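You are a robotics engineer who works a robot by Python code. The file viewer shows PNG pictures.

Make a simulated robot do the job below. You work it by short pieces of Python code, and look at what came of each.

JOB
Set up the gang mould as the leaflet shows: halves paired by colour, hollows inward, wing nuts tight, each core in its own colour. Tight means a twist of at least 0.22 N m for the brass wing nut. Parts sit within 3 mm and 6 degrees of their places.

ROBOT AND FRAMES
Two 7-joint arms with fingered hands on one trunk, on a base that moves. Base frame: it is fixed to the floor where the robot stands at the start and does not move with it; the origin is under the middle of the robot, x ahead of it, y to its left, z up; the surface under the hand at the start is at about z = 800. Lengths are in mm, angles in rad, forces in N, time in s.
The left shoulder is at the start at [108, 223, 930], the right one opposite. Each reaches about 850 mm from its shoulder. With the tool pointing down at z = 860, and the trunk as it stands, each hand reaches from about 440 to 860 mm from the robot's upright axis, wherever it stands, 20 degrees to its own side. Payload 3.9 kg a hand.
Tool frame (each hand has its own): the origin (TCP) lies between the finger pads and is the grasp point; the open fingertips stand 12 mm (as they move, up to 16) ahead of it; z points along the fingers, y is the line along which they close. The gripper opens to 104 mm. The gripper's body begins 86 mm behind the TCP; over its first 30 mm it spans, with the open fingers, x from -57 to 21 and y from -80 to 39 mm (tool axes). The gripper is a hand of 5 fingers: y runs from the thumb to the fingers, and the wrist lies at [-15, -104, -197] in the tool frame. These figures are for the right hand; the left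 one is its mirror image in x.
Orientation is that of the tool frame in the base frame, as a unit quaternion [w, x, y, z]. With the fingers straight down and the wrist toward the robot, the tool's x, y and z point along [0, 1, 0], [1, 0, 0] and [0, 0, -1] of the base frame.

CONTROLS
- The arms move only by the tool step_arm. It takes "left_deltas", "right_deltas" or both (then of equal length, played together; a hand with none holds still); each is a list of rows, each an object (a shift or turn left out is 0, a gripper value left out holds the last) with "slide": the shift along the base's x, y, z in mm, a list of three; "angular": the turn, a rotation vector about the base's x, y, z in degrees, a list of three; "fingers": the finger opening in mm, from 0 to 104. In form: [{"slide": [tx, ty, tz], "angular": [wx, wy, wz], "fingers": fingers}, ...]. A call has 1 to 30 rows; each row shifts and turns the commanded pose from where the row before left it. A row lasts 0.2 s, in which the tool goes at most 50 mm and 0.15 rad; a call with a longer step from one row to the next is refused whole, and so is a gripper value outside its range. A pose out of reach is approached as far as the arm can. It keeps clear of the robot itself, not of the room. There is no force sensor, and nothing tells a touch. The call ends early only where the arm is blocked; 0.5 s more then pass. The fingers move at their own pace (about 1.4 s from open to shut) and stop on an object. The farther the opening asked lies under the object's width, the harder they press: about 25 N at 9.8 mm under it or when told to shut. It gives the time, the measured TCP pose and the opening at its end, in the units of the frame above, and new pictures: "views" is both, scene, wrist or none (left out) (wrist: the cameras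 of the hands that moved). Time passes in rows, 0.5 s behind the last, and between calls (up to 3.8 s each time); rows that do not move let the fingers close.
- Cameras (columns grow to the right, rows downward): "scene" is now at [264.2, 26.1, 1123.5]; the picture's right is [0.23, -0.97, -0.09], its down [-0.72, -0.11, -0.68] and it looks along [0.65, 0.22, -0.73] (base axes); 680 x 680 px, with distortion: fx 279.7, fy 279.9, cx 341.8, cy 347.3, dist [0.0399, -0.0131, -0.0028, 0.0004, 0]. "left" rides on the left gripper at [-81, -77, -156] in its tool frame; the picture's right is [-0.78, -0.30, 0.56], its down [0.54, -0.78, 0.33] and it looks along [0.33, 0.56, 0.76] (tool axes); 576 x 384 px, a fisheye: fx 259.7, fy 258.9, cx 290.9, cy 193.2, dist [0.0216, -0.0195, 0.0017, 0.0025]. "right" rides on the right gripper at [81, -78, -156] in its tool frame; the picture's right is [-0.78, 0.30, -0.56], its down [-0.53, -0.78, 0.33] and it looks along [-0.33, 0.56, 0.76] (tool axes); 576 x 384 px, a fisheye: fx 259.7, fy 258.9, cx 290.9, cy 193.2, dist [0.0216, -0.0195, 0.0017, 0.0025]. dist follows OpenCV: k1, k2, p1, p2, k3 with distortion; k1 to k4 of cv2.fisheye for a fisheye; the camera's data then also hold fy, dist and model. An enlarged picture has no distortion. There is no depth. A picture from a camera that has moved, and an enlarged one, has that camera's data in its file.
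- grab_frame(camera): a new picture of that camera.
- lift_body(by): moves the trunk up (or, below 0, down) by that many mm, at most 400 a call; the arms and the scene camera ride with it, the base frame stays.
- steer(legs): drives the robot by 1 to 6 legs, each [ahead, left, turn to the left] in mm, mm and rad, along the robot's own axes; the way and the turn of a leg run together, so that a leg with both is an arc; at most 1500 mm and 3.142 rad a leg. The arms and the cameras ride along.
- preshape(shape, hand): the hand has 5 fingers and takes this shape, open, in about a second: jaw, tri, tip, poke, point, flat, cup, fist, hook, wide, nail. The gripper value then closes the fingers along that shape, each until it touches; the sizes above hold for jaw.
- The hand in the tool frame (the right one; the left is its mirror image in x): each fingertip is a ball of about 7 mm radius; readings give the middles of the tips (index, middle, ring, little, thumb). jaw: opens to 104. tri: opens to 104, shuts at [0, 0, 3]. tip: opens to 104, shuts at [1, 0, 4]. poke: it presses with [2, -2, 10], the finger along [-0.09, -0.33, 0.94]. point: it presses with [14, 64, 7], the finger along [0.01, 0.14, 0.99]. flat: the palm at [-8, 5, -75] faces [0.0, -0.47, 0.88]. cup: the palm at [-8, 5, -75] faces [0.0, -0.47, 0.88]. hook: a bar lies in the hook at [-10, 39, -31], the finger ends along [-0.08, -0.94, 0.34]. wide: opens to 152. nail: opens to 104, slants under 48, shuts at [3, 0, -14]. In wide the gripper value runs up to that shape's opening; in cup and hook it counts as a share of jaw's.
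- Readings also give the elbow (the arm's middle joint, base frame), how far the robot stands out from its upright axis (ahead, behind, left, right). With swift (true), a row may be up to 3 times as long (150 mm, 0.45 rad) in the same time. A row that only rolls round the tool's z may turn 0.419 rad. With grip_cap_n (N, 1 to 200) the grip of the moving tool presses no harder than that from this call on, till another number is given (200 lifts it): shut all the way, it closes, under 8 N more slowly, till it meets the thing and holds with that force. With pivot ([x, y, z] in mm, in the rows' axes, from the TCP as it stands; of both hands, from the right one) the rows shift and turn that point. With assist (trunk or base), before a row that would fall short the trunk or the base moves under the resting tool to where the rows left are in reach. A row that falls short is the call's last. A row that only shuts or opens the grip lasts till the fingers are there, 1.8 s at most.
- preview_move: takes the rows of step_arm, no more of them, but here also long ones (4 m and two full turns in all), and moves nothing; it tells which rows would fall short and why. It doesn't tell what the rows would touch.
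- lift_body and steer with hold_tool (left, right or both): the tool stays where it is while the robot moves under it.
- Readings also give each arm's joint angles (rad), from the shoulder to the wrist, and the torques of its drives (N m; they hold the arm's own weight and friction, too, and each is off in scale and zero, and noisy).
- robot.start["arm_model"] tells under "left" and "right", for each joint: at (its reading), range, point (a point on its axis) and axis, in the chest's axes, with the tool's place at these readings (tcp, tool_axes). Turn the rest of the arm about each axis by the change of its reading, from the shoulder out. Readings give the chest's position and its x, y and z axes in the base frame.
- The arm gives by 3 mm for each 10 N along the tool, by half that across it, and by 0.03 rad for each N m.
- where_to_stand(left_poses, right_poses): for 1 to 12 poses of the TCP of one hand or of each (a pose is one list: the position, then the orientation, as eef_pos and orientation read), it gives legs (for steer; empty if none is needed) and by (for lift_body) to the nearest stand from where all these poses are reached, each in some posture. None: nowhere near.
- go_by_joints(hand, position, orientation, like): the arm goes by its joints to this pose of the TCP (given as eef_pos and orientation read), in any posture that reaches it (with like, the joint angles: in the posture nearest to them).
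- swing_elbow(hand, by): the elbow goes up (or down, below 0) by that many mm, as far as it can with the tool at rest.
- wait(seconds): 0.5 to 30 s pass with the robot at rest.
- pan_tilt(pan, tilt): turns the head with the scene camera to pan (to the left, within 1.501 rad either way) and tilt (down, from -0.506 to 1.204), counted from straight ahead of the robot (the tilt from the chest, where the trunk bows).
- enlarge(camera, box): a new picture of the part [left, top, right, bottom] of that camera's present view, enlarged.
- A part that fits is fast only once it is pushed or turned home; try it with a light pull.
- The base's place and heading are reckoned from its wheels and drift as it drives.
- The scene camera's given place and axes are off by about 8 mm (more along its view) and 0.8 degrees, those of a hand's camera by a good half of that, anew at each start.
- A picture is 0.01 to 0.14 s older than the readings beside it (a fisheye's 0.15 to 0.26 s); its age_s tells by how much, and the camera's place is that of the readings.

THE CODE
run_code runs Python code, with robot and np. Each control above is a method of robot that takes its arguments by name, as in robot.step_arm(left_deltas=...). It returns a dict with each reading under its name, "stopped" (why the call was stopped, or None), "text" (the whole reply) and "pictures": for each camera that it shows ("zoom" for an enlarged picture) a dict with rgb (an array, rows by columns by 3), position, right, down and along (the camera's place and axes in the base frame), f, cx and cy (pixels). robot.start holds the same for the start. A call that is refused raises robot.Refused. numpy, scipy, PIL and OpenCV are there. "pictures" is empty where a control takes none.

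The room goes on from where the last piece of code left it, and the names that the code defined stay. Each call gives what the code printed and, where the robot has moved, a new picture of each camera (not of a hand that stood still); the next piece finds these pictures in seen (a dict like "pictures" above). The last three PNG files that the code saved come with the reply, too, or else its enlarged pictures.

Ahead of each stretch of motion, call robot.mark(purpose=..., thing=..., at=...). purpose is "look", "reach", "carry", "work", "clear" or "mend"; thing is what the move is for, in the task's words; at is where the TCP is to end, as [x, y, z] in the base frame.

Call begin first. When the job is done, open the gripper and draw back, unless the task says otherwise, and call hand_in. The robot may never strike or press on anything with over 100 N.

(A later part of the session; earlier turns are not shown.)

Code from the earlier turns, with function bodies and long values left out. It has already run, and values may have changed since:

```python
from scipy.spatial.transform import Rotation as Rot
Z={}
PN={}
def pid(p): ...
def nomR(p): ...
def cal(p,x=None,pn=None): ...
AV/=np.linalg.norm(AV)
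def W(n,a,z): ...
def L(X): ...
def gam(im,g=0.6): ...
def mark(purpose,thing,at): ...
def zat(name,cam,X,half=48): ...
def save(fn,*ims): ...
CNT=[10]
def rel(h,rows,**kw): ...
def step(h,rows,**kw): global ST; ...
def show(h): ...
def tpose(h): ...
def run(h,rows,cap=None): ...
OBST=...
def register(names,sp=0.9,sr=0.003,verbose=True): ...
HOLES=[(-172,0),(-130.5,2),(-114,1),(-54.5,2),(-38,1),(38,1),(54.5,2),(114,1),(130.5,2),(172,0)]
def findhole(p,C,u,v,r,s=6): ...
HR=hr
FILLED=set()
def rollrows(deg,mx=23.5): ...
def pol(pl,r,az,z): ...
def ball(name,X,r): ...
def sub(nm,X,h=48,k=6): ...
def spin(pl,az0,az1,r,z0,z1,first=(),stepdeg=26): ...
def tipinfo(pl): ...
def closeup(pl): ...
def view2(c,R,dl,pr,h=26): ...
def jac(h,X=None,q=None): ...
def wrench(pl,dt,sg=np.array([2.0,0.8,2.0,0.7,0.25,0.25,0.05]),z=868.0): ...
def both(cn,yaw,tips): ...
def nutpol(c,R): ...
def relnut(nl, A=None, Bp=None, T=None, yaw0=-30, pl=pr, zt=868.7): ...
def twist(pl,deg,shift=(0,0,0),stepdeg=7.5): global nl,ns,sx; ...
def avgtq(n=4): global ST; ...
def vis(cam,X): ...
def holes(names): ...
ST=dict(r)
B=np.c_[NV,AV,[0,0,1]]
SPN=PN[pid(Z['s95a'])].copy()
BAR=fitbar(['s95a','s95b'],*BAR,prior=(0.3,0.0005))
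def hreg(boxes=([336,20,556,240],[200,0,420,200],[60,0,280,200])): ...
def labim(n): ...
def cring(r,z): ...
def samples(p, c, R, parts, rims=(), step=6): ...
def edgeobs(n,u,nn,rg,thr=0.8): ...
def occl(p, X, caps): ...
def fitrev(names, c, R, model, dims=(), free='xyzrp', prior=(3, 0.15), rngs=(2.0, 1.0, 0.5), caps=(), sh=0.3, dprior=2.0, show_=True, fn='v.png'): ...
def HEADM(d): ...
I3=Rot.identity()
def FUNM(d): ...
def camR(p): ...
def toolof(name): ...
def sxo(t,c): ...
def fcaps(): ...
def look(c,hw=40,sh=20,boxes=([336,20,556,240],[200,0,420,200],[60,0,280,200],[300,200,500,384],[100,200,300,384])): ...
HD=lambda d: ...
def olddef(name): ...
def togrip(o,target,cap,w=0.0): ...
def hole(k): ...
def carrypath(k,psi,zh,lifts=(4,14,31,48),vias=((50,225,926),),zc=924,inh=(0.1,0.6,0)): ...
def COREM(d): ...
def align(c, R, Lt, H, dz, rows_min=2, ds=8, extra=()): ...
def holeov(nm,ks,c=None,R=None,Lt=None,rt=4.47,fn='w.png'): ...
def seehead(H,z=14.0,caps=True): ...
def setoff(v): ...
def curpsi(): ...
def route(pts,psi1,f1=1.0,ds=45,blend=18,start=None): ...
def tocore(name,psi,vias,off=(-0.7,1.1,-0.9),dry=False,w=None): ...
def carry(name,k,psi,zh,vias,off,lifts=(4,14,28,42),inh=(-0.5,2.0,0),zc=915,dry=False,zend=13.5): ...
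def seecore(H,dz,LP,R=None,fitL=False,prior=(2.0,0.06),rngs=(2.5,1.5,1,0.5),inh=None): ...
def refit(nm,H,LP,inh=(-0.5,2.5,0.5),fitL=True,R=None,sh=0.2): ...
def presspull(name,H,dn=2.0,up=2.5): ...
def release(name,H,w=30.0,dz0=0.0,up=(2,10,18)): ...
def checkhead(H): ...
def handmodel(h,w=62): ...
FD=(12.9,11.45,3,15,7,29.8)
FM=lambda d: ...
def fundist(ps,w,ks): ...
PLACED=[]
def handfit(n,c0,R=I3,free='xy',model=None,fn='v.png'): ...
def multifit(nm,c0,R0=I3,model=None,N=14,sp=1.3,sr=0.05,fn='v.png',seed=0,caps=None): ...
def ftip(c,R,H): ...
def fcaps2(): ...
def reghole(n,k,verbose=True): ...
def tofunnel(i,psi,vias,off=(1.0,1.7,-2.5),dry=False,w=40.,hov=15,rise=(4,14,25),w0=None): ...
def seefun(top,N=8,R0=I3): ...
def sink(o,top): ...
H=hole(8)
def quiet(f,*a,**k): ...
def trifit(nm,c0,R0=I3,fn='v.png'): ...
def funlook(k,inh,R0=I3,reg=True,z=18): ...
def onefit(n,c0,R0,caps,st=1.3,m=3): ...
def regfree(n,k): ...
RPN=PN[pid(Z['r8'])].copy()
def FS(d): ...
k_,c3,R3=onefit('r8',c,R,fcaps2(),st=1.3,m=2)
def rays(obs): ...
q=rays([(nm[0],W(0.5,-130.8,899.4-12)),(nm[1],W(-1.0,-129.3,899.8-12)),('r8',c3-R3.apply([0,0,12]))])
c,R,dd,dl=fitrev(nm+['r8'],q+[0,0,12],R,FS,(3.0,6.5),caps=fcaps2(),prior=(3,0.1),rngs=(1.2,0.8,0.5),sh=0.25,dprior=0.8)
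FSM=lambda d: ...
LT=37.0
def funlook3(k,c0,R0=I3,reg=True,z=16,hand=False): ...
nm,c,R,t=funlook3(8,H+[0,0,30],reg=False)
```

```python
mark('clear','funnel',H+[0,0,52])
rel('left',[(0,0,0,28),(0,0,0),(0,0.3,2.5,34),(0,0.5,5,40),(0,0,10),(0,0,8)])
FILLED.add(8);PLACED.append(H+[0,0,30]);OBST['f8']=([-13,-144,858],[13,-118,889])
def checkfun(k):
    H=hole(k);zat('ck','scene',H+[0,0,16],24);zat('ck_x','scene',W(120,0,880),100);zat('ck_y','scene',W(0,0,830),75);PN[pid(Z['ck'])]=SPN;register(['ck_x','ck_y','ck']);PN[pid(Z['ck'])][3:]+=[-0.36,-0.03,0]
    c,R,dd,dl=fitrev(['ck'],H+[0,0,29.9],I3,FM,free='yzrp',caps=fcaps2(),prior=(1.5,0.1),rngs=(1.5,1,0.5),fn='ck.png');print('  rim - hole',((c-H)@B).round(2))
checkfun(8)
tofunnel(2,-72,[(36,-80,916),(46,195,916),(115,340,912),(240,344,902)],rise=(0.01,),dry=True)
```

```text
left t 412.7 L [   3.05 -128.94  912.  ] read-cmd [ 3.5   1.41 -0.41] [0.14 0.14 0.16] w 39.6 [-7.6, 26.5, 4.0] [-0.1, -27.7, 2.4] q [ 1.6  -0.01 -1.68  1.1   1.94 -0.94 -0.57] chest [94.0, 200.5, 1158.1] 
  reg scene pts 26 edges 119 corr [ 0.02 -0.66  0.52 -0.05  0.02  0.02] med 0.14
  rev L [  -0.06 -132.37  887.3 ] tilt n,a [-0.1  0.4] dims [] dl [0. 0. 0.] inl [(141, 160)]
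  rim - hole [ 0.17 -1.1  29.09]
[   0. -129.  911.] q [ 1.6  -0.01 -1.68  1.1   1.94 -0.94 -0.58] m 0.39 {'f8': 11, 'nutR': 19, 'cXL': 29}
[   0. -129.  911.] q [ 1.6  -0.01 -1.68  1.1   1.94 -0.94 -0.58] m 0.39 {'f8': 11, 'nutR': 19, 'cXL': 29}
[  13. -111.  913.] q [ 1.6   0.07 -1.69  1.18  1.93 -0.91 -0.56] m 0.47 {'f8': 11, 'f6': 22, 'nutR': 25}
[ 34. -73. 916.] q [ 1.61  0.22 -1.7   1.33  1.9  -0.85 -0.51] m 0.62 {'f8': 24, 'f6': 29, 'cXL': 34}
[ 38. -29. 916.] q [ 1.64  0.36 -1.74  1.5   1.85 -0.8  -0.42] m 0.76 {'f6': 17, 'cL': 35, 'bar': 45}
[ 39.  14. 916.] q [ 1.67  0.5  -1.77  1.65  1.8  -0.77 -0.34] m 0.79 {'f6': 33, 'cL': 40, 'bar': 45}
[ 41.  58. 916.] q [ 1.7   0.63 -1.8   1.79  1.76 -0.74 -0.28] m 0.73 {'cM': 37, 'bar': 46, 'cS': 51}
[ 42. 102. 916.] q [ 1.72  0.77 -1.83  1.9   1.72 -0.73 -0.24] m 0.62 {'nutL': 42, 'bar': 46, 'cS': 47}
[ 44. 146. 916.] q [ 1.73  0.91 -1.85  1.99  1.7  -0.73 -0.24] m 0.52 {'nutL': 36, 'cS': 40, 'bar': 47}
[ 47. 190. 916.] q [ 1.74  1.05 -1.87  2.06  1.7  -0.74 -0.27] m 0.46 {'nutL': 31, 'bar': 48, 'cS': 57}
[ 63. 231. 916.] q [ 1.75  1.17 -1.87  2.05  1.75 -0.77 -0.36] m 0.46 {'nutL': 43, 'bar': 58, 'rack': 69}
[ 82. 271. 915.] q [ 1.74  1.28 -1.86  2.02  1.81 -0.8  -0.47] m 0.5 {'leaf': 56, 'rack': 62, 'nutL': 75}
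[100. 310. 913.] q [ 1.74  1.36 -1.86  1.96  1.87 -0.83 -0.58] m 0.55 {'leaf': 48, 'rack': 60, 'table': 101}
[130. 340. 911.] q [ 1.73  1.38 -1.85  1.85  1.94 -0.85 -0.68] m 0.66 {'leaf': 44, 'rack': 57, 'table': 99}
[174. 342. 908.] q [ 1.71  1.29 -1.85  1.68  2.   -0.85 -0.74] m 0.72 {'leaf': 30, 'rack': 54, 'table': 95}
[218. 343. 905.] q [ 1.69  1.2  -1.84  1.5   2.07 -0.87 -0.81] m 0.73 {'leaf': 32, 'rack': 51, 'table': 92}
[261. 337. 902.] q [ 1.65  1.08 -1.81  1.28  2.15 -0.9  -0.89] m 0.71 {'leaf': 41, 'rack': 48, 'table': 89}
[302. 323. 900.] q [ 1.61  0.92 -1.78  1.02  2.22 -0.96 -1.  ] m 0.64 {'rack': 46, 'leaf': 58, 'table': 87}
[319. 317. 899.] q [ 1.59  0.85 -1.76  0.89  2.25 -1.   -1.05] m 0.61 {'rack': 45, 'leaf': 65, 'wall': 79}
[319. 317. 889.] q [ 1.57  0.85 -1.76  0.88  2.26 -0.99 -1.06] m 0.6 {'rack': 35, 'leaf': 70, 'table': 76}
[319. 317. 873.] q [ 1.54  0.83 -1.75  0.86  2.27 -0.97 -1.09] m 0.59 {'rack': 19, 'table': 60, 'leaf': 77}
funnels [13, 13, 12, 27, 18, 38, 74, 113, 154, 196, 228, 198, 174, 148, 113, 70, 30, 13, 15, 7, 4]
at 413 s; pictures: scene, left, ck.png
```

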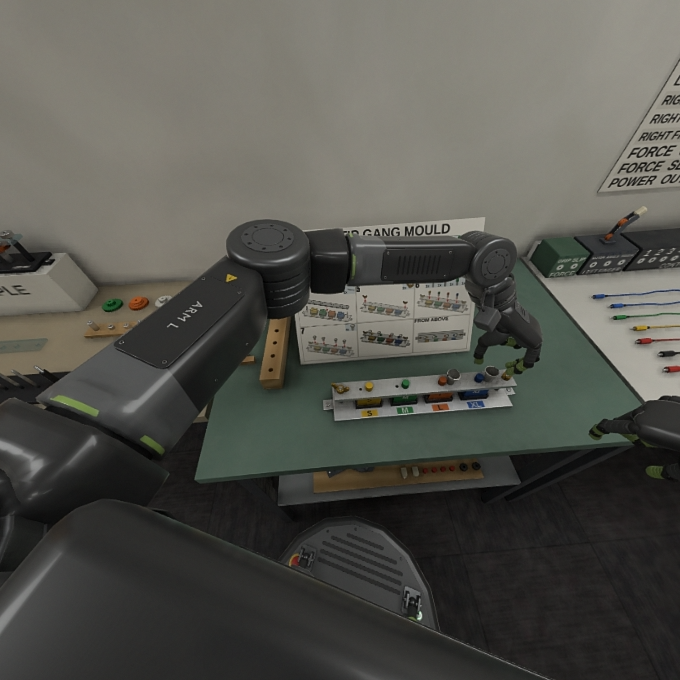

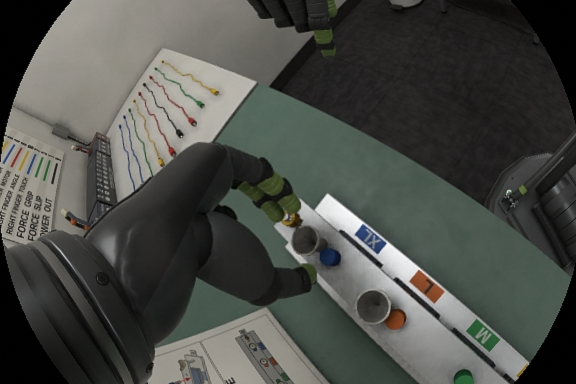

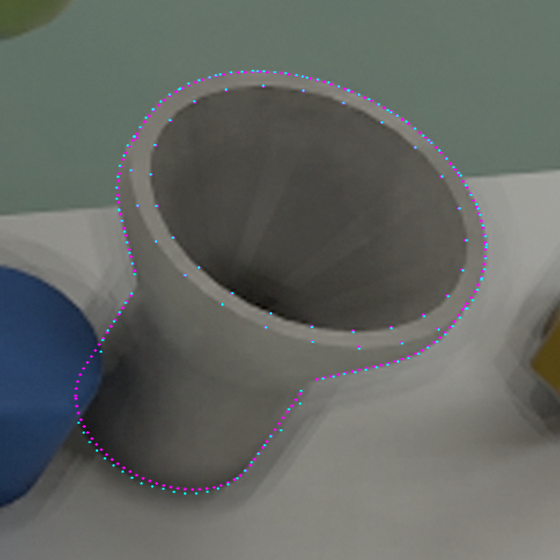

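```python
top=tofunnel(2,-72,[(36,-80,916),(46,195,916),(115,338,912),(240,342,902)],rise=(0.01,),off=(0.6,2.0,-1.6))
top,o=seefun(top)
```

```text
left t 417.7 L [319.98 314.71 886.4 ] read-cmd [ 1.14 -0.05 -3.  ] [-0.13  0.22 -0.04] w 39.6 [-7.6, 26.5, 4.0] [-0.1, -27.7, 2.4] q [ 1.56  0.84 -1.74  0.89  2.24 -0.98 -1.05] chest [95.0, 203.6, 1158.9] 
  reghand pts 0 holes 1 [ 0.63  0.59 -0.05  0.04 -0.05 -0.17] med 0.06
  reg scene pts 45 edges 114 corr [-0.11 -0.4   0.39 -0.12  0.01 -0.13] med 0.11
  tcp [319.74 314.63 886.48] OFF [ 0.9  0.  -2.9]
  rev L [320.36 313.33 874.46] tilt n,a [-0.1 -0. ] dims [] dl [0.12 0.84 0.02] inl [(138, 140), (143, 143)]
  in tool [ 0.51  0.59 12.  ] axis in tool [ 0.3 -0.1]
  rev L [320.16 314.28 874.79] tilt n,a [-0.1 -0. ] dims [] dl [-0.  0.  0.] inl [(138, 140)]
  hand only, in tool [ 0.35  0.44 11.69]
at 418 s; pictures: scene, left, v.png, w.png
```

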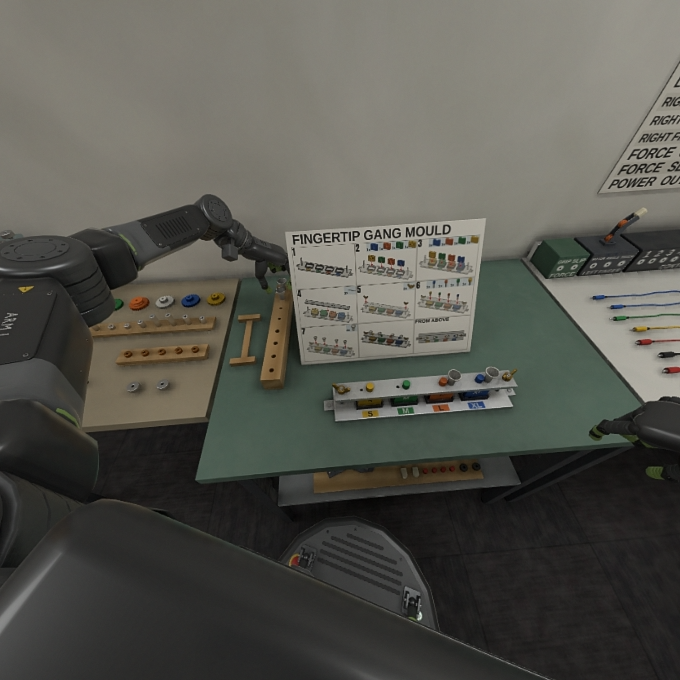

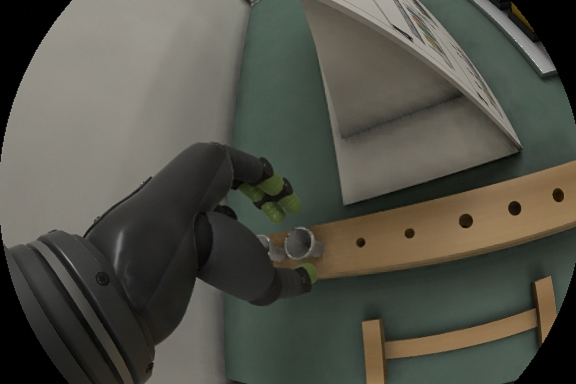

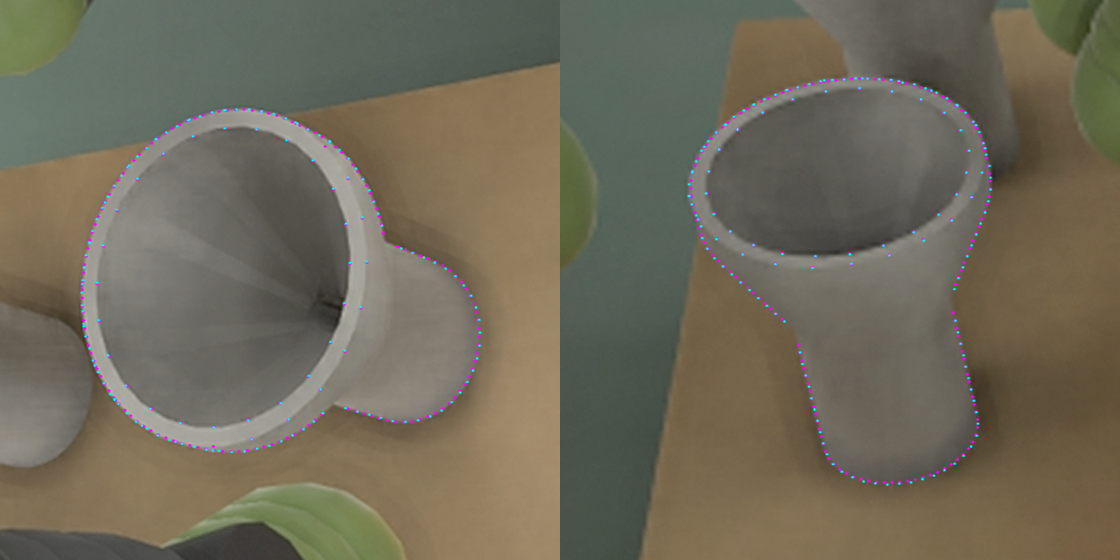

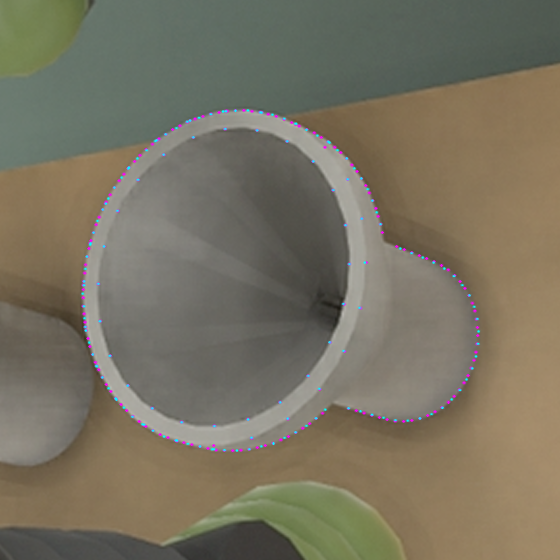

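```python
FY=np.array([-0.3,1.9,-1.6])
top,o=sink([0.4,0.5,11.8],top)
```

```text
[  0.18   1.5  -13.41]
left t 418.5 L [318.79 317.87 873.2 ] read-cmd [ 0.04  1.79 -2.79] [-0.26  0.32 -0.04] w 39.6 [-7.6, 26.5, 4.0] [-0.1, -27.7, 2.4] q [ 1.53  0.84 -1.73  0.86  2.25 -0.98 -1.08] chest [95.0, 203.7, 1158.9] 
  reghand pts 0 holes 0 [0. 0. 0. 0. 0. 0.] med 0.0
  reg scene pts 45 edges 113 corr [-0.09 -0.42  0.4  -0.14  0.   -0.15] med 0.1
  tcp [318.79 317.87 873.2 ] OFF [-0.2  1.8 -2.8]
  rev L [322.48 313.77 872.81] tilt n,a [-0.1 -0.1] dims [] dl [ 0.02  0.3  -0.19] inl [(144, 146), (137, 143)]
  in tool [2.32 4.74 0.59] axis in tool [ 0.5 -0.2]
  rev L [322.51 314.05 872.52] tilt n,a [-0.1 -0.1] dims [] dl [ 0. -0. -0.] inl [(144, 146)]
  hand only, in tool [2.37 4.78 0.68]
at 419 s; pictures: scene, left, v.png, w.png
```

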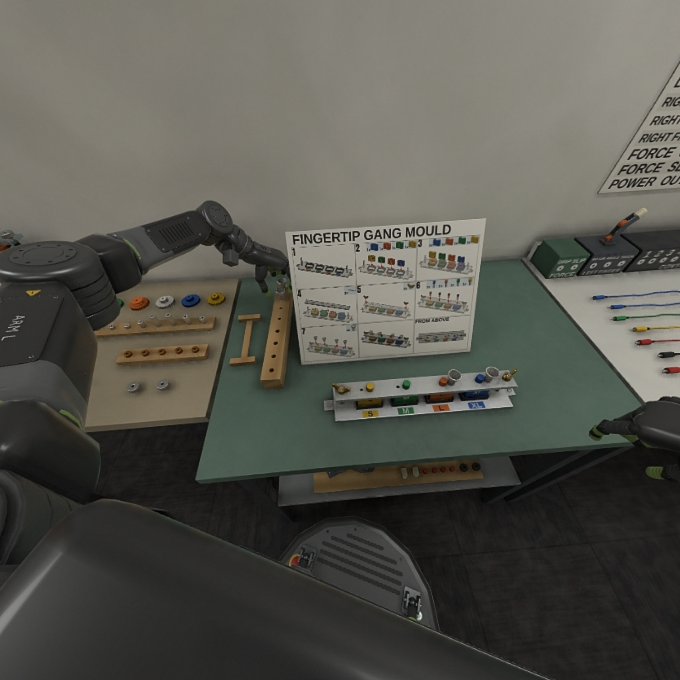

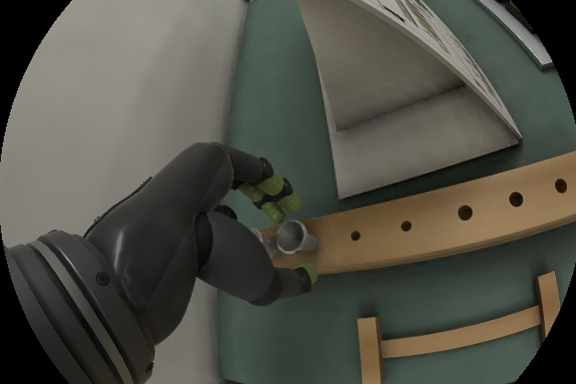

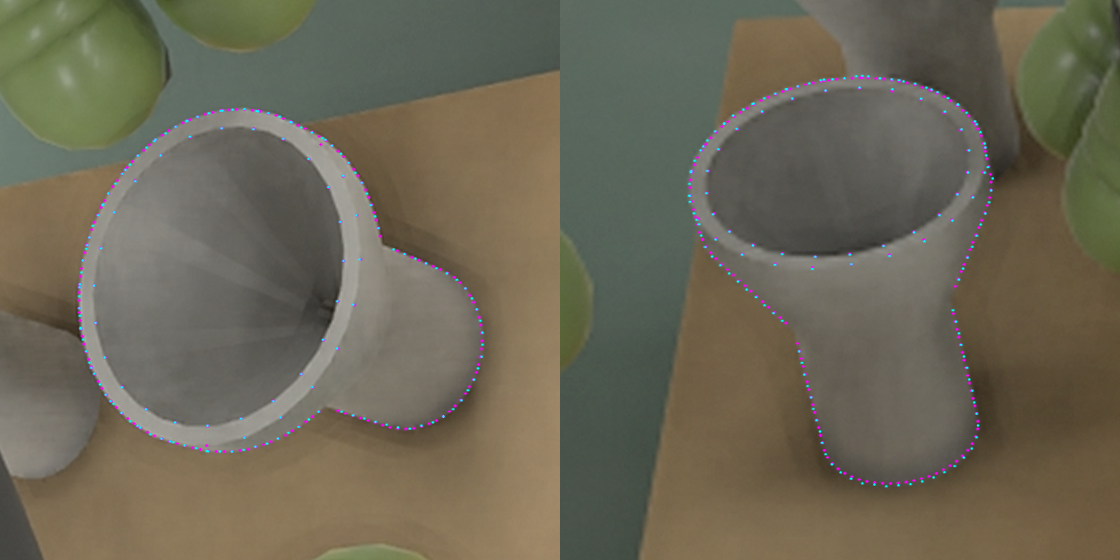

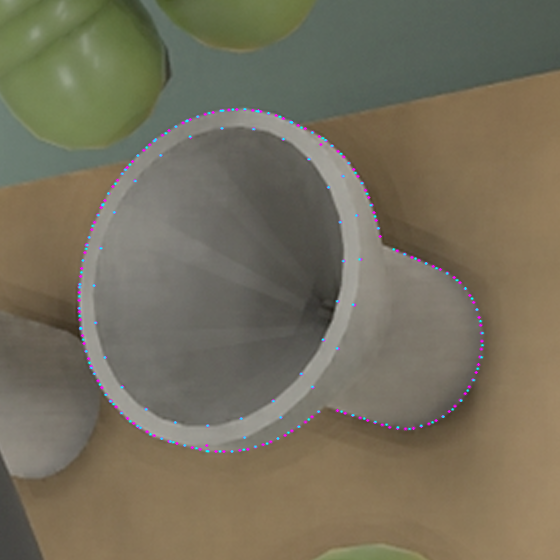

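```python
p,Rt=tpose('left');d=Rt.apply([1.5,1.1,1.8])
step('left',[{'slide':[float(x) for x in d]},{'slide':[0,0,0]},{'fingers':16.5}],grip_cap_n=6);show('left');print(ST['left_fingertips'])
top,o=seefun(W(320.6,313.3,874.8))
OBST['fun']=([344,296,840],[375,327,875])
carry('funnel',3,-102,858.2+37+10-2.6,((240,342,904),(115,336,914),(48,195,920),(36,85,918)),off=(1.2,2.0,-1.8),lifts=(4,12,22),inh=(-0.5,2.5,0),zc=916,dry=True)
```

```text
left t 420.7 L [322.13 316.56 872.5 ] read-cmd [ 1.49  0.84 -1.69] [-0.25  0.21 -0.04] w 16.6 [-8.8, 13.1, 4.2] [0.0, -14.6, 3.3] q [ 1.52  0.83 -1.72  0.85  2.25 -0.98 -1.09] chest [95.0, 203.7, 1158.9] 
[[-8.8, 13.1, 4.2], [8.4, 14.2, 4.2], [25.4, -7.4, -60.6], [35.8, -8.7, -65.7], [0.0, -14.6, 3.3]]
  reghand pts 0 holes 1 [-1.22 -0.39  1.28  0.13  0.26  0.22] med 0.08
  reg scene pts 45 edges 113 corr [-0.11 -0.48  0.4  -0.15  0.01 -0.17] med 0.11
  tcp [322.33 316.92 872.2 ] OFF [ 1.6  1.4 -2. ]
  rev L [321.75 314.18 874.87] tilt n,a [0.5 0.3] dims [] dl [0.09 0.69 0.07] inl [(55, 68), (77, 78)]
  in tool [-1.21  1.77 -2.73] axis in tool [-0.4 -0. ]
  rev L [320.6  315.6  876.59] tilt n,a [0.5 0.3] dims [] dl [-0.  0.  0.] inl [(60, 61)]
  hand only, in tool [-2.07  0.73 -4.38]
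[322. 317. 872.] q [ 1.52  0.82 -1.72  0.83  2.26 -0.99 -1.1 ] m 0.61 {'fun': 2, 'table': 60, 'wall': 75}
[322. 317. 876.] q [ 1.53  0.82 -1.72  0.84  2.25 -0.99 -1.09] m 0.61 {'fun': 2, 'table': 64, 'wall': 75}
[322. 317. 884.] q [ 1.54  0.83 -1.73  0.85  2.25 -1.   -1.08] m 0.62 {'fun': 3, 'table': 72, 'leaf': 74}
[322. 317. 894.] q [ 1.57  0.83 -1.73  0.86  2.24 -1.01 -1.06] m 0.62 {'fun': 10, 'leaf': 70, 'wall': 75}
[303. 323. 897.] q [ 1.58  0.91 -1.74  1.    2.22 -0.98 -1.02] m 0.65 {'fun': 26, 'leaf': 60, 'table': 84}
[264. 335. 901.] q [ 1.62  1.05 -1.77  1.23  2.17 -0.95 -0.97] m 0.69 {'leaf': 41, 'fun': 64, 'table': 89}
[224. 341. 905.] q [ 1.65  1.16 -1.79  1.43  2.12 -0.93 -0.92] m 0.74 {'leaf': 32, 'table': 93, 'fun': 100}
[183. 339. 909.] q [ 1.68  1.25 -1.81  1.61  2.07 -0.91 -0.86] m 0.75 {'leaf': 36, 'table': 96, 'guss': 122}
[142. 337. 912.] q [ 1.71  1.33 -1.82  1.78  2.01 -0.9  -0.8 ] m 0.74 {'leaf': 48, 'table': 99, 'guss': 126}
[108. 321. 915.] q [ 1.72  1.35 -1.83  1.91  1.95 -0.88 -0.72] m 0.61 {'leaf': 52, 'table': 102, 'guss': 119}
[ 90. 283. 916.] q [ 1.73  1.28 -1.84  1.96  1.9  -0.84 -0.62] m 0.55 {'leaf': 51, 'guss': 93, 'nutL': 99}
[ 73. 246. 918.] q [ 1.73  1.19 -1.85  2.    1.84 -0.81 -0.51] m 0.51 {'nutL': 63, 'leaf': 67, 'bar': 77}
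[ 55. 209. 919.] q [ 1.74  1.09 -1.85  2.03  1.79 -0.78 -0.41] m 0.48 {'nutL': 38, 'bar': 55, 'moulds': 83}
[ 46. 169. 919.] q [ 1.74  0.97 -1.85  2.    1.76 -0.76 -0.34] m 0.51 {'nutL': 33, 'bar': 51, 'cS': 54}
[ 41. 128. 919.] q [ 1.73  0.84 -1.84  1.94  1.76 -0.74 -0.31] m 0.57 {'nutL': 38, 'cS': 40, 'bar': 49}
[ 35.  88. 918.] q [ 1.71  0.71 -1.82  1.86  1.76 -0.74 -0.29] m 0.65 {'cS': 44, 'cM': 46, 'bar': 47}
[  5.  60. 916.] q [ 1.72  0.62 -1.84  1.88  1.71 -0.71 -0.2 ] m 0.63 {'cM': 32, 'cS': 45, 'bar': 45}
[  1.  57. 902.] q [ 1.7   0.6  -1.85  1.88  1.68 -0.68 -0.19] m 0.63 {'cM': 18, 'bar': 31, 'cS': 38}
at 421 s; pictures: scene, left, v.png, w.png
```

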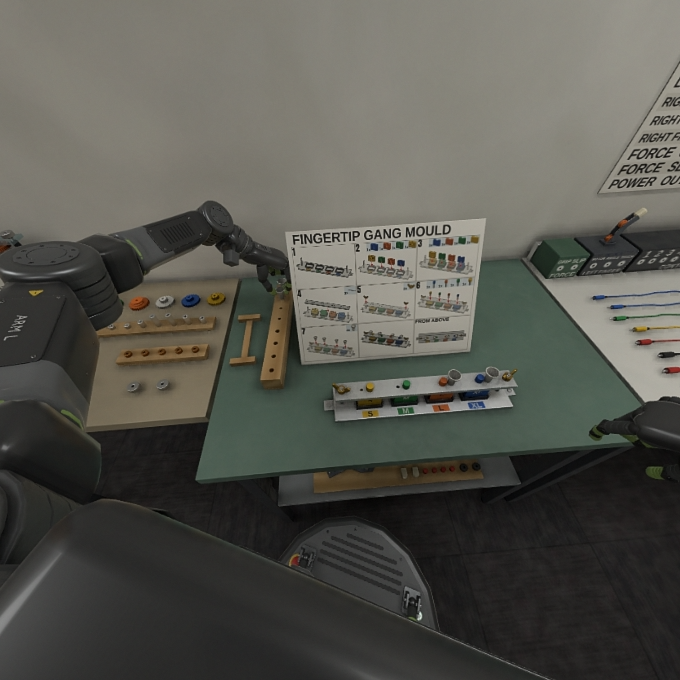

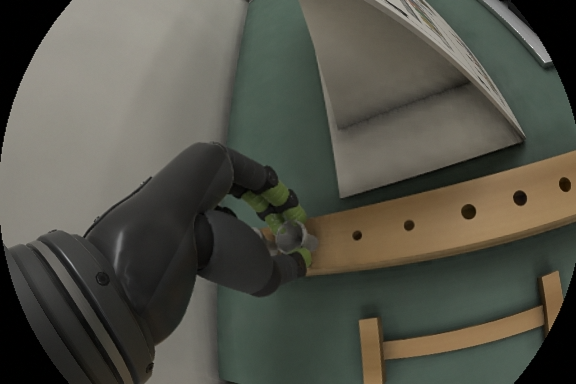

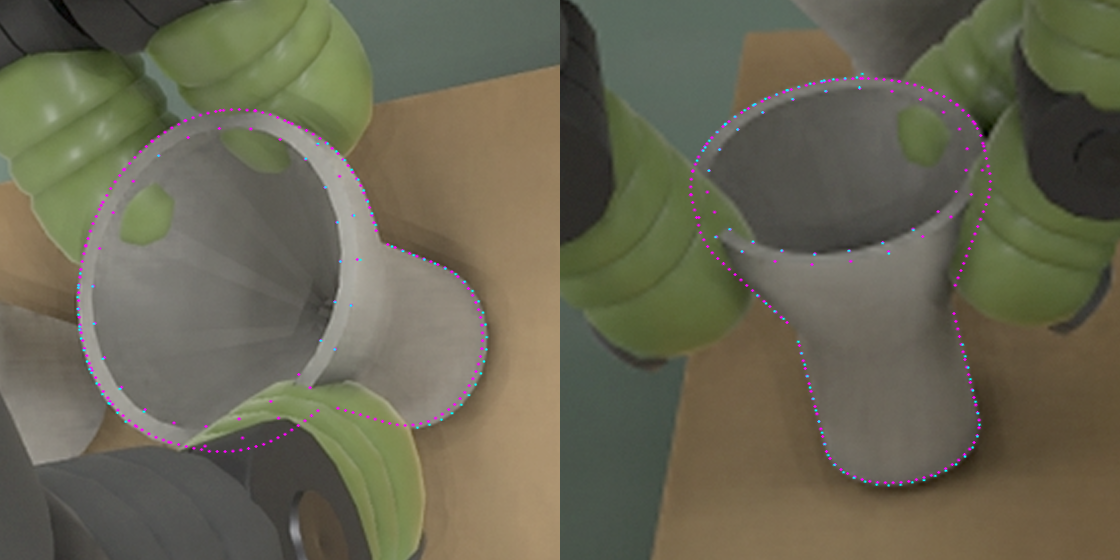

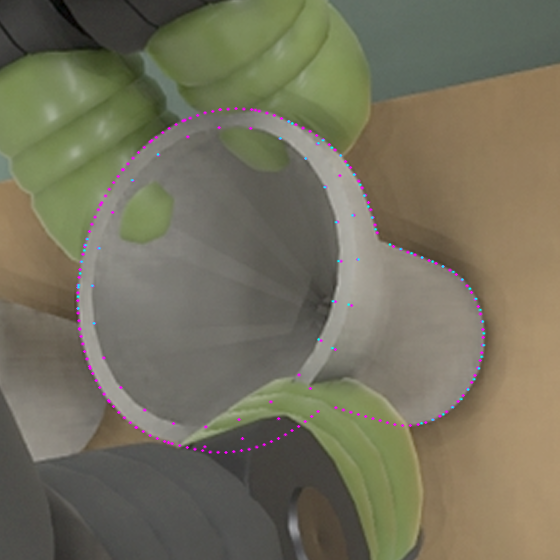

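```python
H=hole(3);INF=np.array([-1.2,1.5,-3.4])
carry('funnel',3,-102,858.2+37+10-3.4,((240,342,904),(115,336,914),(48,195,920),(36,85,918)),off=(1.2,2.0,-1.8),lifts=(4,12,22),inh=(-1.0,1.7,0),zc=916,zend=28)
def funlookA(k,c0,R0=I3,reg=True,z=16,right=True,m=2):
    H=hole(k);nm=look(H+[0,0,z],56,28);ns=list(nm);p,Rt=tpose('left')
    if callable(c0):c0=c0(p,Rt)
    if right:
        rn=f'r{CNT[0]}';zat(rn,'right',H+[0,0,z],32);PN[pid(Z[rn])]=RPN.copy();ns.append(rn)
    if reg:
        for n in ns:reghole(n,k)
    else:PN[pid(Z[nm[1]])][3:]+=[-0.36,-0.03,0]
    caps=fcaps2();b=[onefit(n,c0,R0,caps,m=m) for n in ns];print('  inl',[(x[0],L(x[1]).round(1).tolist()) for x in b])
    q=rays([(n,x-R_.apply([0,0,12])) for n,(k_,x,R_) in zip(ns,b)]);Rm=Rot.concatenate([x[2] for x in b]).mean();print('  tri',L(q+Rm.apply([0,0,12])).round(2))
    c,R,dd,dl=fitrev(ns,q+Rm.apply([0,0,12]),Rm,FSM if reg else FM,caps=caps,prior=(3,0.1),rngs=(1.0,0.7,0.5),sh=0.3);t=ftip(c,R,H);print('  in tool',Rt.inv().apply(c+dl-p).round(2))
    holeov(ns,[k]);return ns,c,R,t
ns,c,R,t=funlookA(3,lambda p,Rt:p+Rt.apply(INF),z=20)
```

```text
left t 425.3 L [  1.61  57.57 903.4 ] read-cmd [ 2.24  3.01 -0.2 ] [-0.19  0.23  0.  ] w 16.1 [-9.4, 15.1, 3.3] [-0.4, -16.3, 3.0] q [ 1.72  0.61 -1.86  1.89  1.68 -0.68 -0.18] chest [94.8, 201.4, 1156.8] 
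  reghand pts 6 holes 4 [ 2.53 -1.   -0.1  -0.11 -0.4  -0.  ] med 0.07
  reg scene pts 28 edges 137 corr [ 0.08 -0.44  0.94 -0.18 -0.09  0.06] med 0.16
  tcp [  1.23  56.82 903.79] OFF [1.4 2.6 0.2]
  reghole l144 [-0.02 -0.02] n 48 inl 42
  reghole s144 [-0.33 -0.23] n 48 inl 48
  reghole r144 [ 0.19 -0.25] n 48 inl 48
  inl [(99, [0.5, 56.8, 908.0]), (112, [-0.4, 57.1, 908.8]), (48, [0.5, 56.3, 906.8])]
  ray misses [np.float64(0.23), np.float64(0.17), np.float64(0.14)]
  tri [  0.84  56.43 906.79]
  rev L [  0.7   56.64 907.15] tilt n,a [4.5 1.5] dims [] dl [ 0.06 -0.33 -0.01] inl [(85, 86), (97, 98), (32, 70)]
  tip-hole [-1.92  0.9  12.08] rim-hole [ 0.98  1.84 48.95]
  in tool [-0.31  0.59 -3.35]
at 425 s; pictures: scene, left, v.png
```

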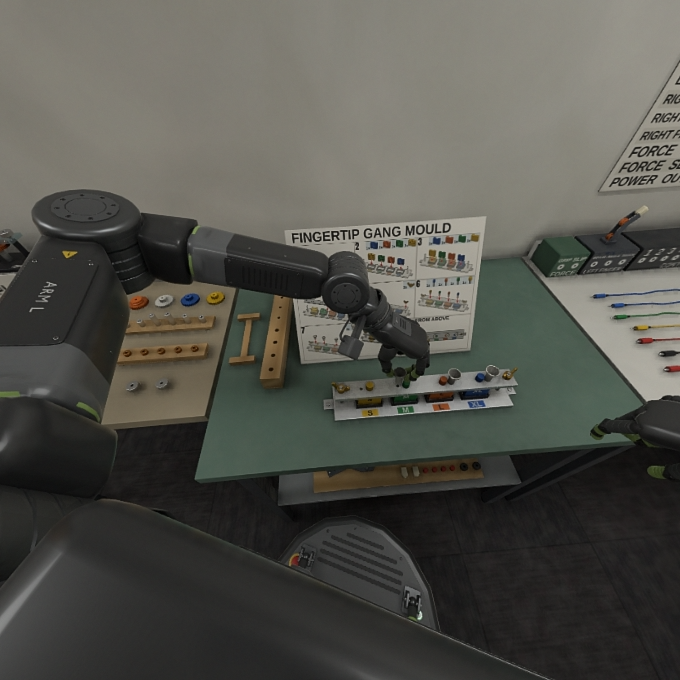

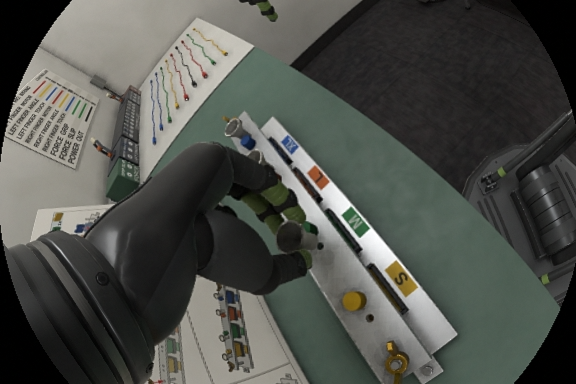

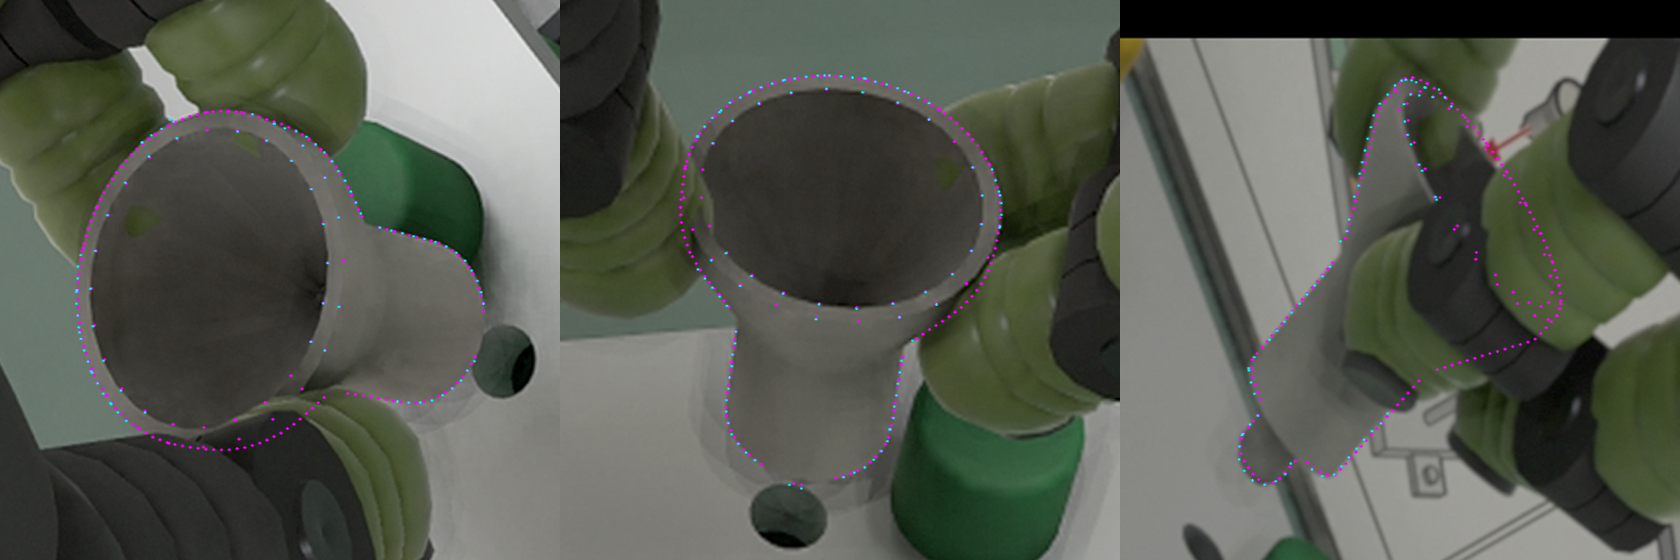

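```python
run('left',align(c,R,LT,H+AV*0.4,4.6,ds=4)+[{'slide':[0,0,0]}])
ns,c,R,t=funlookA(3,H+[0,0,41.5],m=3)
```

```text
tip off [-1.92  0.5   7.48] tilt 4.7
left t 426.1 L [  0.82  55.43 894.9 ] read-cmd [ 2.05  2.24 -1.41] [0.05 0.17 0.1 ] w 15.1 [-8.6, 15.2, 3.5] [-0.4, -16.3, 3.0] q [ 1.74  0.57 -1.9   1.93  1.53 -0.68 -0.05] chest [94.8, 201.3, 1156.8] 
  reghand pts 7 holes 3 [ 2.88 -1.95  0.39 -0.96 -0.45 -2.04] med 0.14
  reg scene pts 31 edges 139 corr [ 0.16 -0.35  0.99 -0.2  -0.11  0.09] med 0.21
  tcp [  0.47  55.3  897.43] OFF [1.3 2.4 1.1]
  reghole l145 [-0.06 -0.1 ] n 33 inl 28
  reghole s145 [-0.37 -0.18] n 30 inl 27
  reghole r145 [ 0.06 -0.27] n 48 inl 47
  inl [(97, [-1.7, 54.8, 901.2]), (96, [-2.0, 55.1, 900.6]), (51, [-0.6, 55.2, 899.4])]
  ray misses [np.float64(0.44), np.float64(0.42), np.float64(0.08)]
  tri [ -1.35  54.55 899.89]
  rev L [ -1.54  54.88 899.84] tilt n,a [-2.6 -0.4] dims [] dl [ 0.19 -0.55  0.28] inl [(55, 81), (85, 87), (35, 62)]
  tip-hole [0.43 0.36 4.68] rim-hole [-1.26  0.08 41.64]
  in tool [-1.3   1.17 -2.83]
at 426 s; pictures: scene, left, v.png
```

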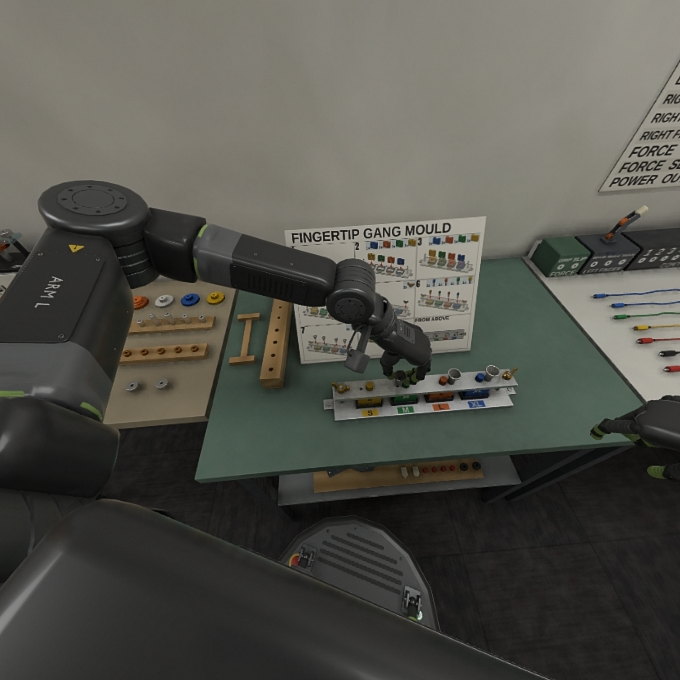

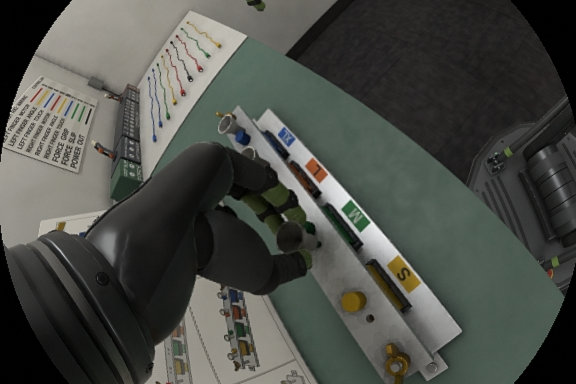

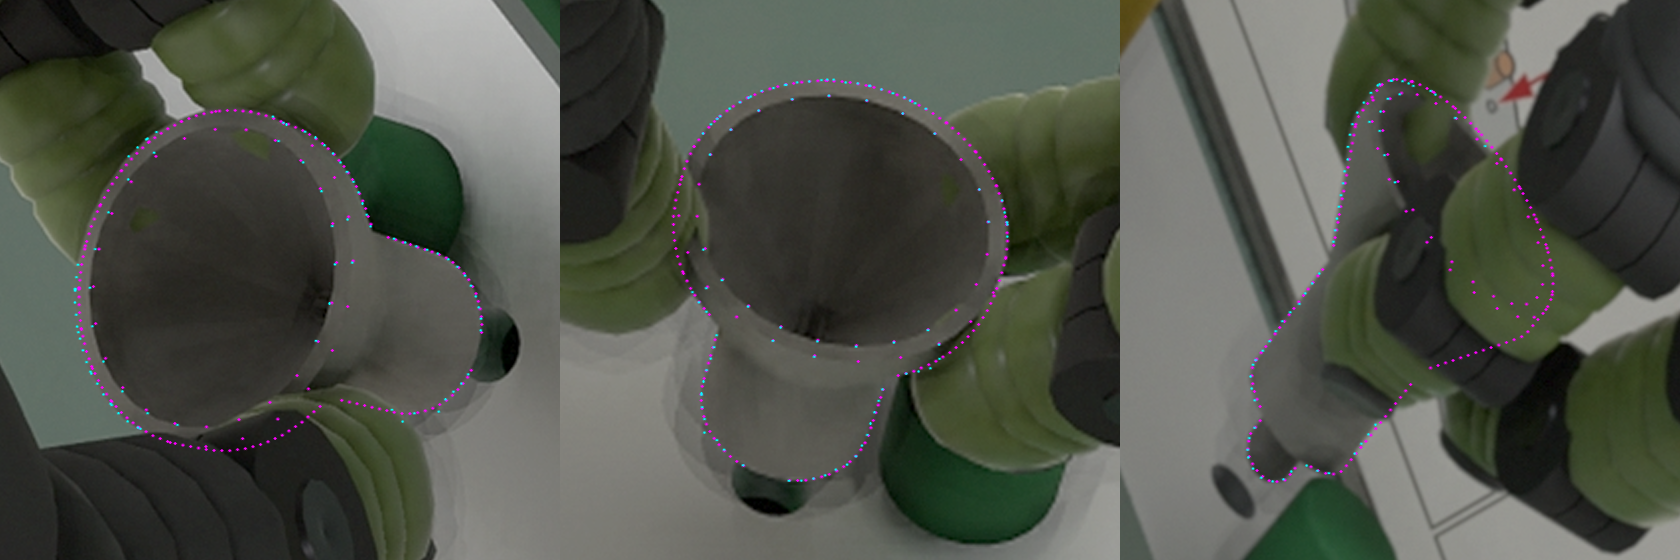

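```python
rel('left',[(-0.25,-0.25,-2.0),(0,0,-2.7),(0,0,-2.8),(0,0,0)])
RPN=PN[pid(Z[ns[2]])].copy()
ns,c,R,t=funlookA(3,c+[0,0,-7.5],R,reg=False,m=2)
```

```text
left t 427.0 L [ -0.2   54.87 888.2 ] read-cmd [ 1.24  2.05 -0.61] [0.03 0.06 0.1 ] w 14.9 [-8.6, 15.2, 3.5] [0.2, -15.7, 3.0] q [ 1.73  0.57 -1.91  1.92  1.51 -0.67 -0.05] chest [94.7, 201.2, 1156.8] 
  reghand pts 7 holes 1 [ 0.96  0.27 -0.9   1.22 -0.05 -2.12] med 0.1
  reg scene pts 31 edges 139 corr [ 0.13 -0.38  1.13 -0.22 -0.1   0.11] med 0.2
  tcp [ -1.78  56.56 889.07] OFF [-0.7  3.9  0.3]
  inl [(74, [-1.5, 54.2, 892.2]), (87, [-2.2, 54.5, 893.1]), (44, [-0.4, 54.1, 890.4])]
  ray misses [np.float64(0.19), np.float64(0.2), np.float64(0.06)]
  tri [ -0.84  53.7  890.77]
  rev L [ -0.79  53.93 890.86] tilt n,a [-1.9 -1. ] dims [] dl [-0.15 -0.34 -0.08] inl [(68, 69), (74, 77), (42, 47)]
  tip-hole [ 0.69 -0.24 -4.32] rim-hole [-0.51 -0.87 32.66]
  in tool [ 1.61  2.66 -1.72]
at 431 s; pictures: scene, left, v.png
```

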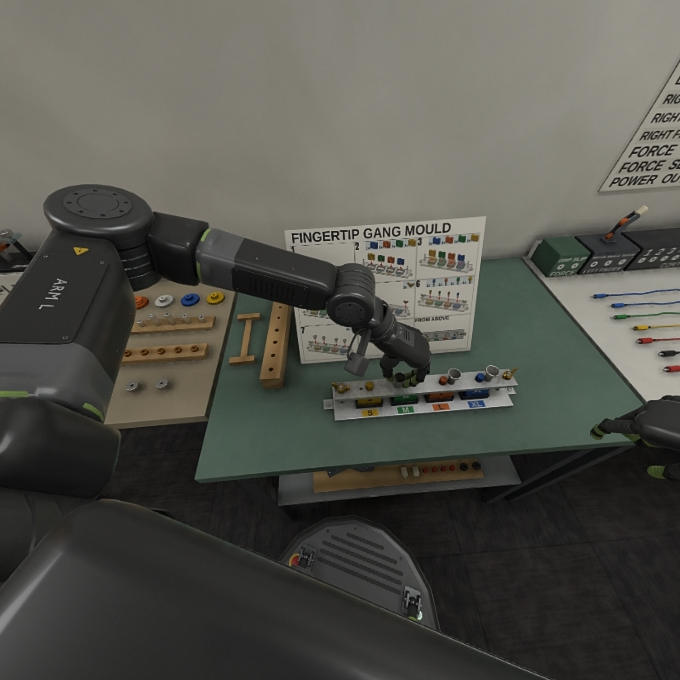

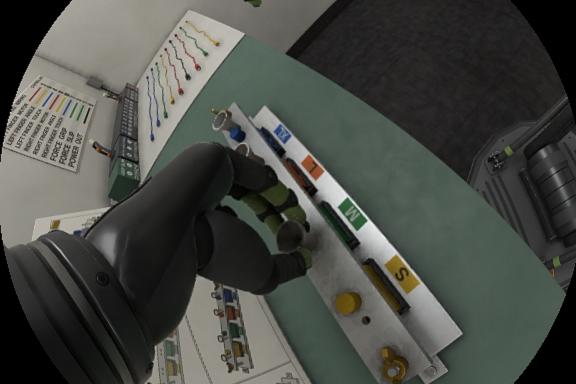

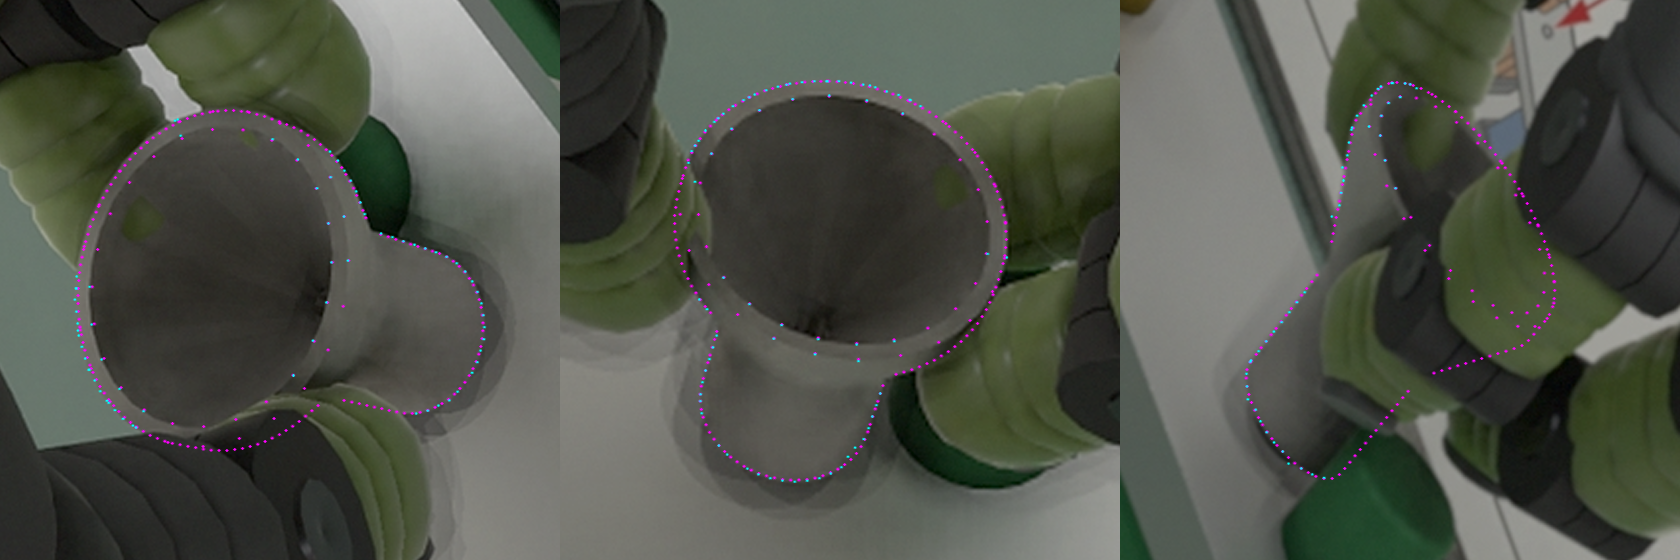

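```python
rel('left',[(0.4,0.5,-1.6),(0,0,-1.2),(0,0,0)])
mark('clear','funnel',H+[0,0,52])
rel('left',[(0,0,0,38),(0,0,0),(0,0,3,40),(0,0,11),(0,0,11)])
FILLED.add(3);PLACED.append(H+[0,0,30]);OBST['f3']=([-13,42,858],[13,68,889])
checkfun(3)
tofunnel(3,-72,[(36,110,915),(50,198,915),(115,338,912),(240,342,902)],rise=(0.01,),off=(0.3,1.0,-2.6),dry=True)
```

```text
left t 431.4 L [  0.85  55.23 884.2 ] read-cmd [ 1.87  1.82 -1.81] [0.16 0.15 0.1 ] w 15.2 [-8.6, 15.2, 3.5] [0.2, -15.7, 3.0] q [ 1.72  0.57 -1.91  1.92  1.5  -0.66 -0.05] chest [94.7, 201.2, 1156.8] 
left t 433.4 L [ -0.32  54.95 908.9 ] read-cmd [ 0.67  1.72 -2.11] [0.03 0.06 0.1 ] w 38.6 [-9.2, 26.8, 4.2] [0.4, -28.0, 3.4] q [ 1.76  0.58 -1.88  1.94  1.56 -0.71 -0.06] chest [94.5, 201.3, 1156.8] 
  reg scene pts 29 edges 126 corr [ 0.06 -0.52  0.66 -0.19 -0.01 -0.04] med 0.13
  rev L [ -0.25  54.58 888.51] tilt n,a [ 0.1 -0.1] dims [] dl [0. 0. 0.] inl [(154, 156)]
  rim - hole [ 0.03 -0.22 30.31]
[ -1.  57. 911.] q [ 1.76  0.59 -1.88  1.94  1.56 -0.71 -0.06] m 0.57 {'f3': 11, 'cM': 26, 'cS': 36}
[ -1.  57. 911.] q [ 1.76  0.59 -1.88  1.94  1.56 -0.71 -0.06] m 0.57 {'f3': 11, 'cM': 26, 'cS': 36}
[ 11.  75. 913.] q [ 1.76  0.66 -1.87  1.94  1.62 -0.71 -0.13] m 0.57 {'f3': 11, 'cM': 28, 'cS': 32}
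[ 33. 111. 915.] q [ 1.74  0.79 -1.85  1.93  1.74 -0.72 -0.28] m 0.58 {'f3': 21, 'nutL': 33, 'cS': 38}
[ 42. 153. 916.] q [ 1.75  0.92 -1.87  1.99  1.75 -0.73 -0.31] m 0.52 {'nutL': 35, 'cS': 38, 'bar': 46}
[ 50. 195. 916.] q [ 1.75  1.06 -1.87  2.03  1.77 -0.75 -0.37] m 0.48 {'nutL': 32, 'bar': 49, 'cS': 61}
[ 66. 235. 915.] q [ 1.75  1.17 -1.87  2.02  1.82 -0.78 -0.46] m 0.49 {'nutL': 46, 'bar': 60, 'rack': 67}
[ 84. 274. 915.] q [ 1.75  1.27 -1.87  1.99  1.87 -0.82 -0.57] m 0.52 {'leaf': 55, 'rack': 62, 'nutL': 78}
[102. 313. 914.] q [ 1.75  1.35 -1.86  1.94  1.93 -0.86 -0.67] m 0.58 {'leaf': 48, 'rack': 60, 'table': 102}
[132. 340. 912.] q [ 1.74  1.36 -1.86  1.82  1.99 -0.88 -0.76] m 0.69 {'leaf': 44, 'rack': 58, 'table': 100}
[175. 342. 909.] q [ 1.72  1.28 -1.85  1.66  2.05 -0.89 -0.81] m 0.72 {'leaf': 30, 'rack': 55, 'table': 97}
[217. 344. 906.] q [ 1.7   1.19 -1.84  1.48  2.11 -0.9  -0.87] m 0.73 {'leaf': 31, 'rack': 52, 'table': 93}
[259. 340. 904.] q [ 1.66  1.08 -1.82  1.27  2.17 -0.93 -0.94] m 0.69 {'leaf': 42, 'rack': 50, 'table': 91}
[301. 330. 903.] q [ 1.62  0.93 -1.79  1.02  2.24 -0.99 -1.03] m 0.62 {'rack': 49, 'leaf': 62, 'table': 90}
[342. 320. 901.] q [ 1.58  0.75 -1.75  0.66  2.31 -1.1  -1.16] m 0.55 {'rack': 47, 'wall': 56, 'leaf': 83}
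[359. 316. 901.] q [ 1.55  0.62 -1.72  0.41  2.34 -1.18 -1.25] m 0.38 {'wall': 39, 'rack': 47, 'leaf': 79}
[359. 316. 891.] q [ 1.53  0.61 -1.72  0.39  2.35 -1.17 -1.27] m 0.35 {'rack': 37, 'wall': 39, 'leaf': 78}
[360. 313. 873.] q [ 1.49  0.56 -1.7   0.3   2.36 -1.18 -1.31] m 0.27 {'rack': 19, 'wall': 38, 'table': 60}
funnels [14, 14, 11, 25, 62, 99, 140, 181, 209, 181, 144, 110, 69, 31, 15, 17, 8, 6]
at 433 s; pictures: scene, left, ck.png
```

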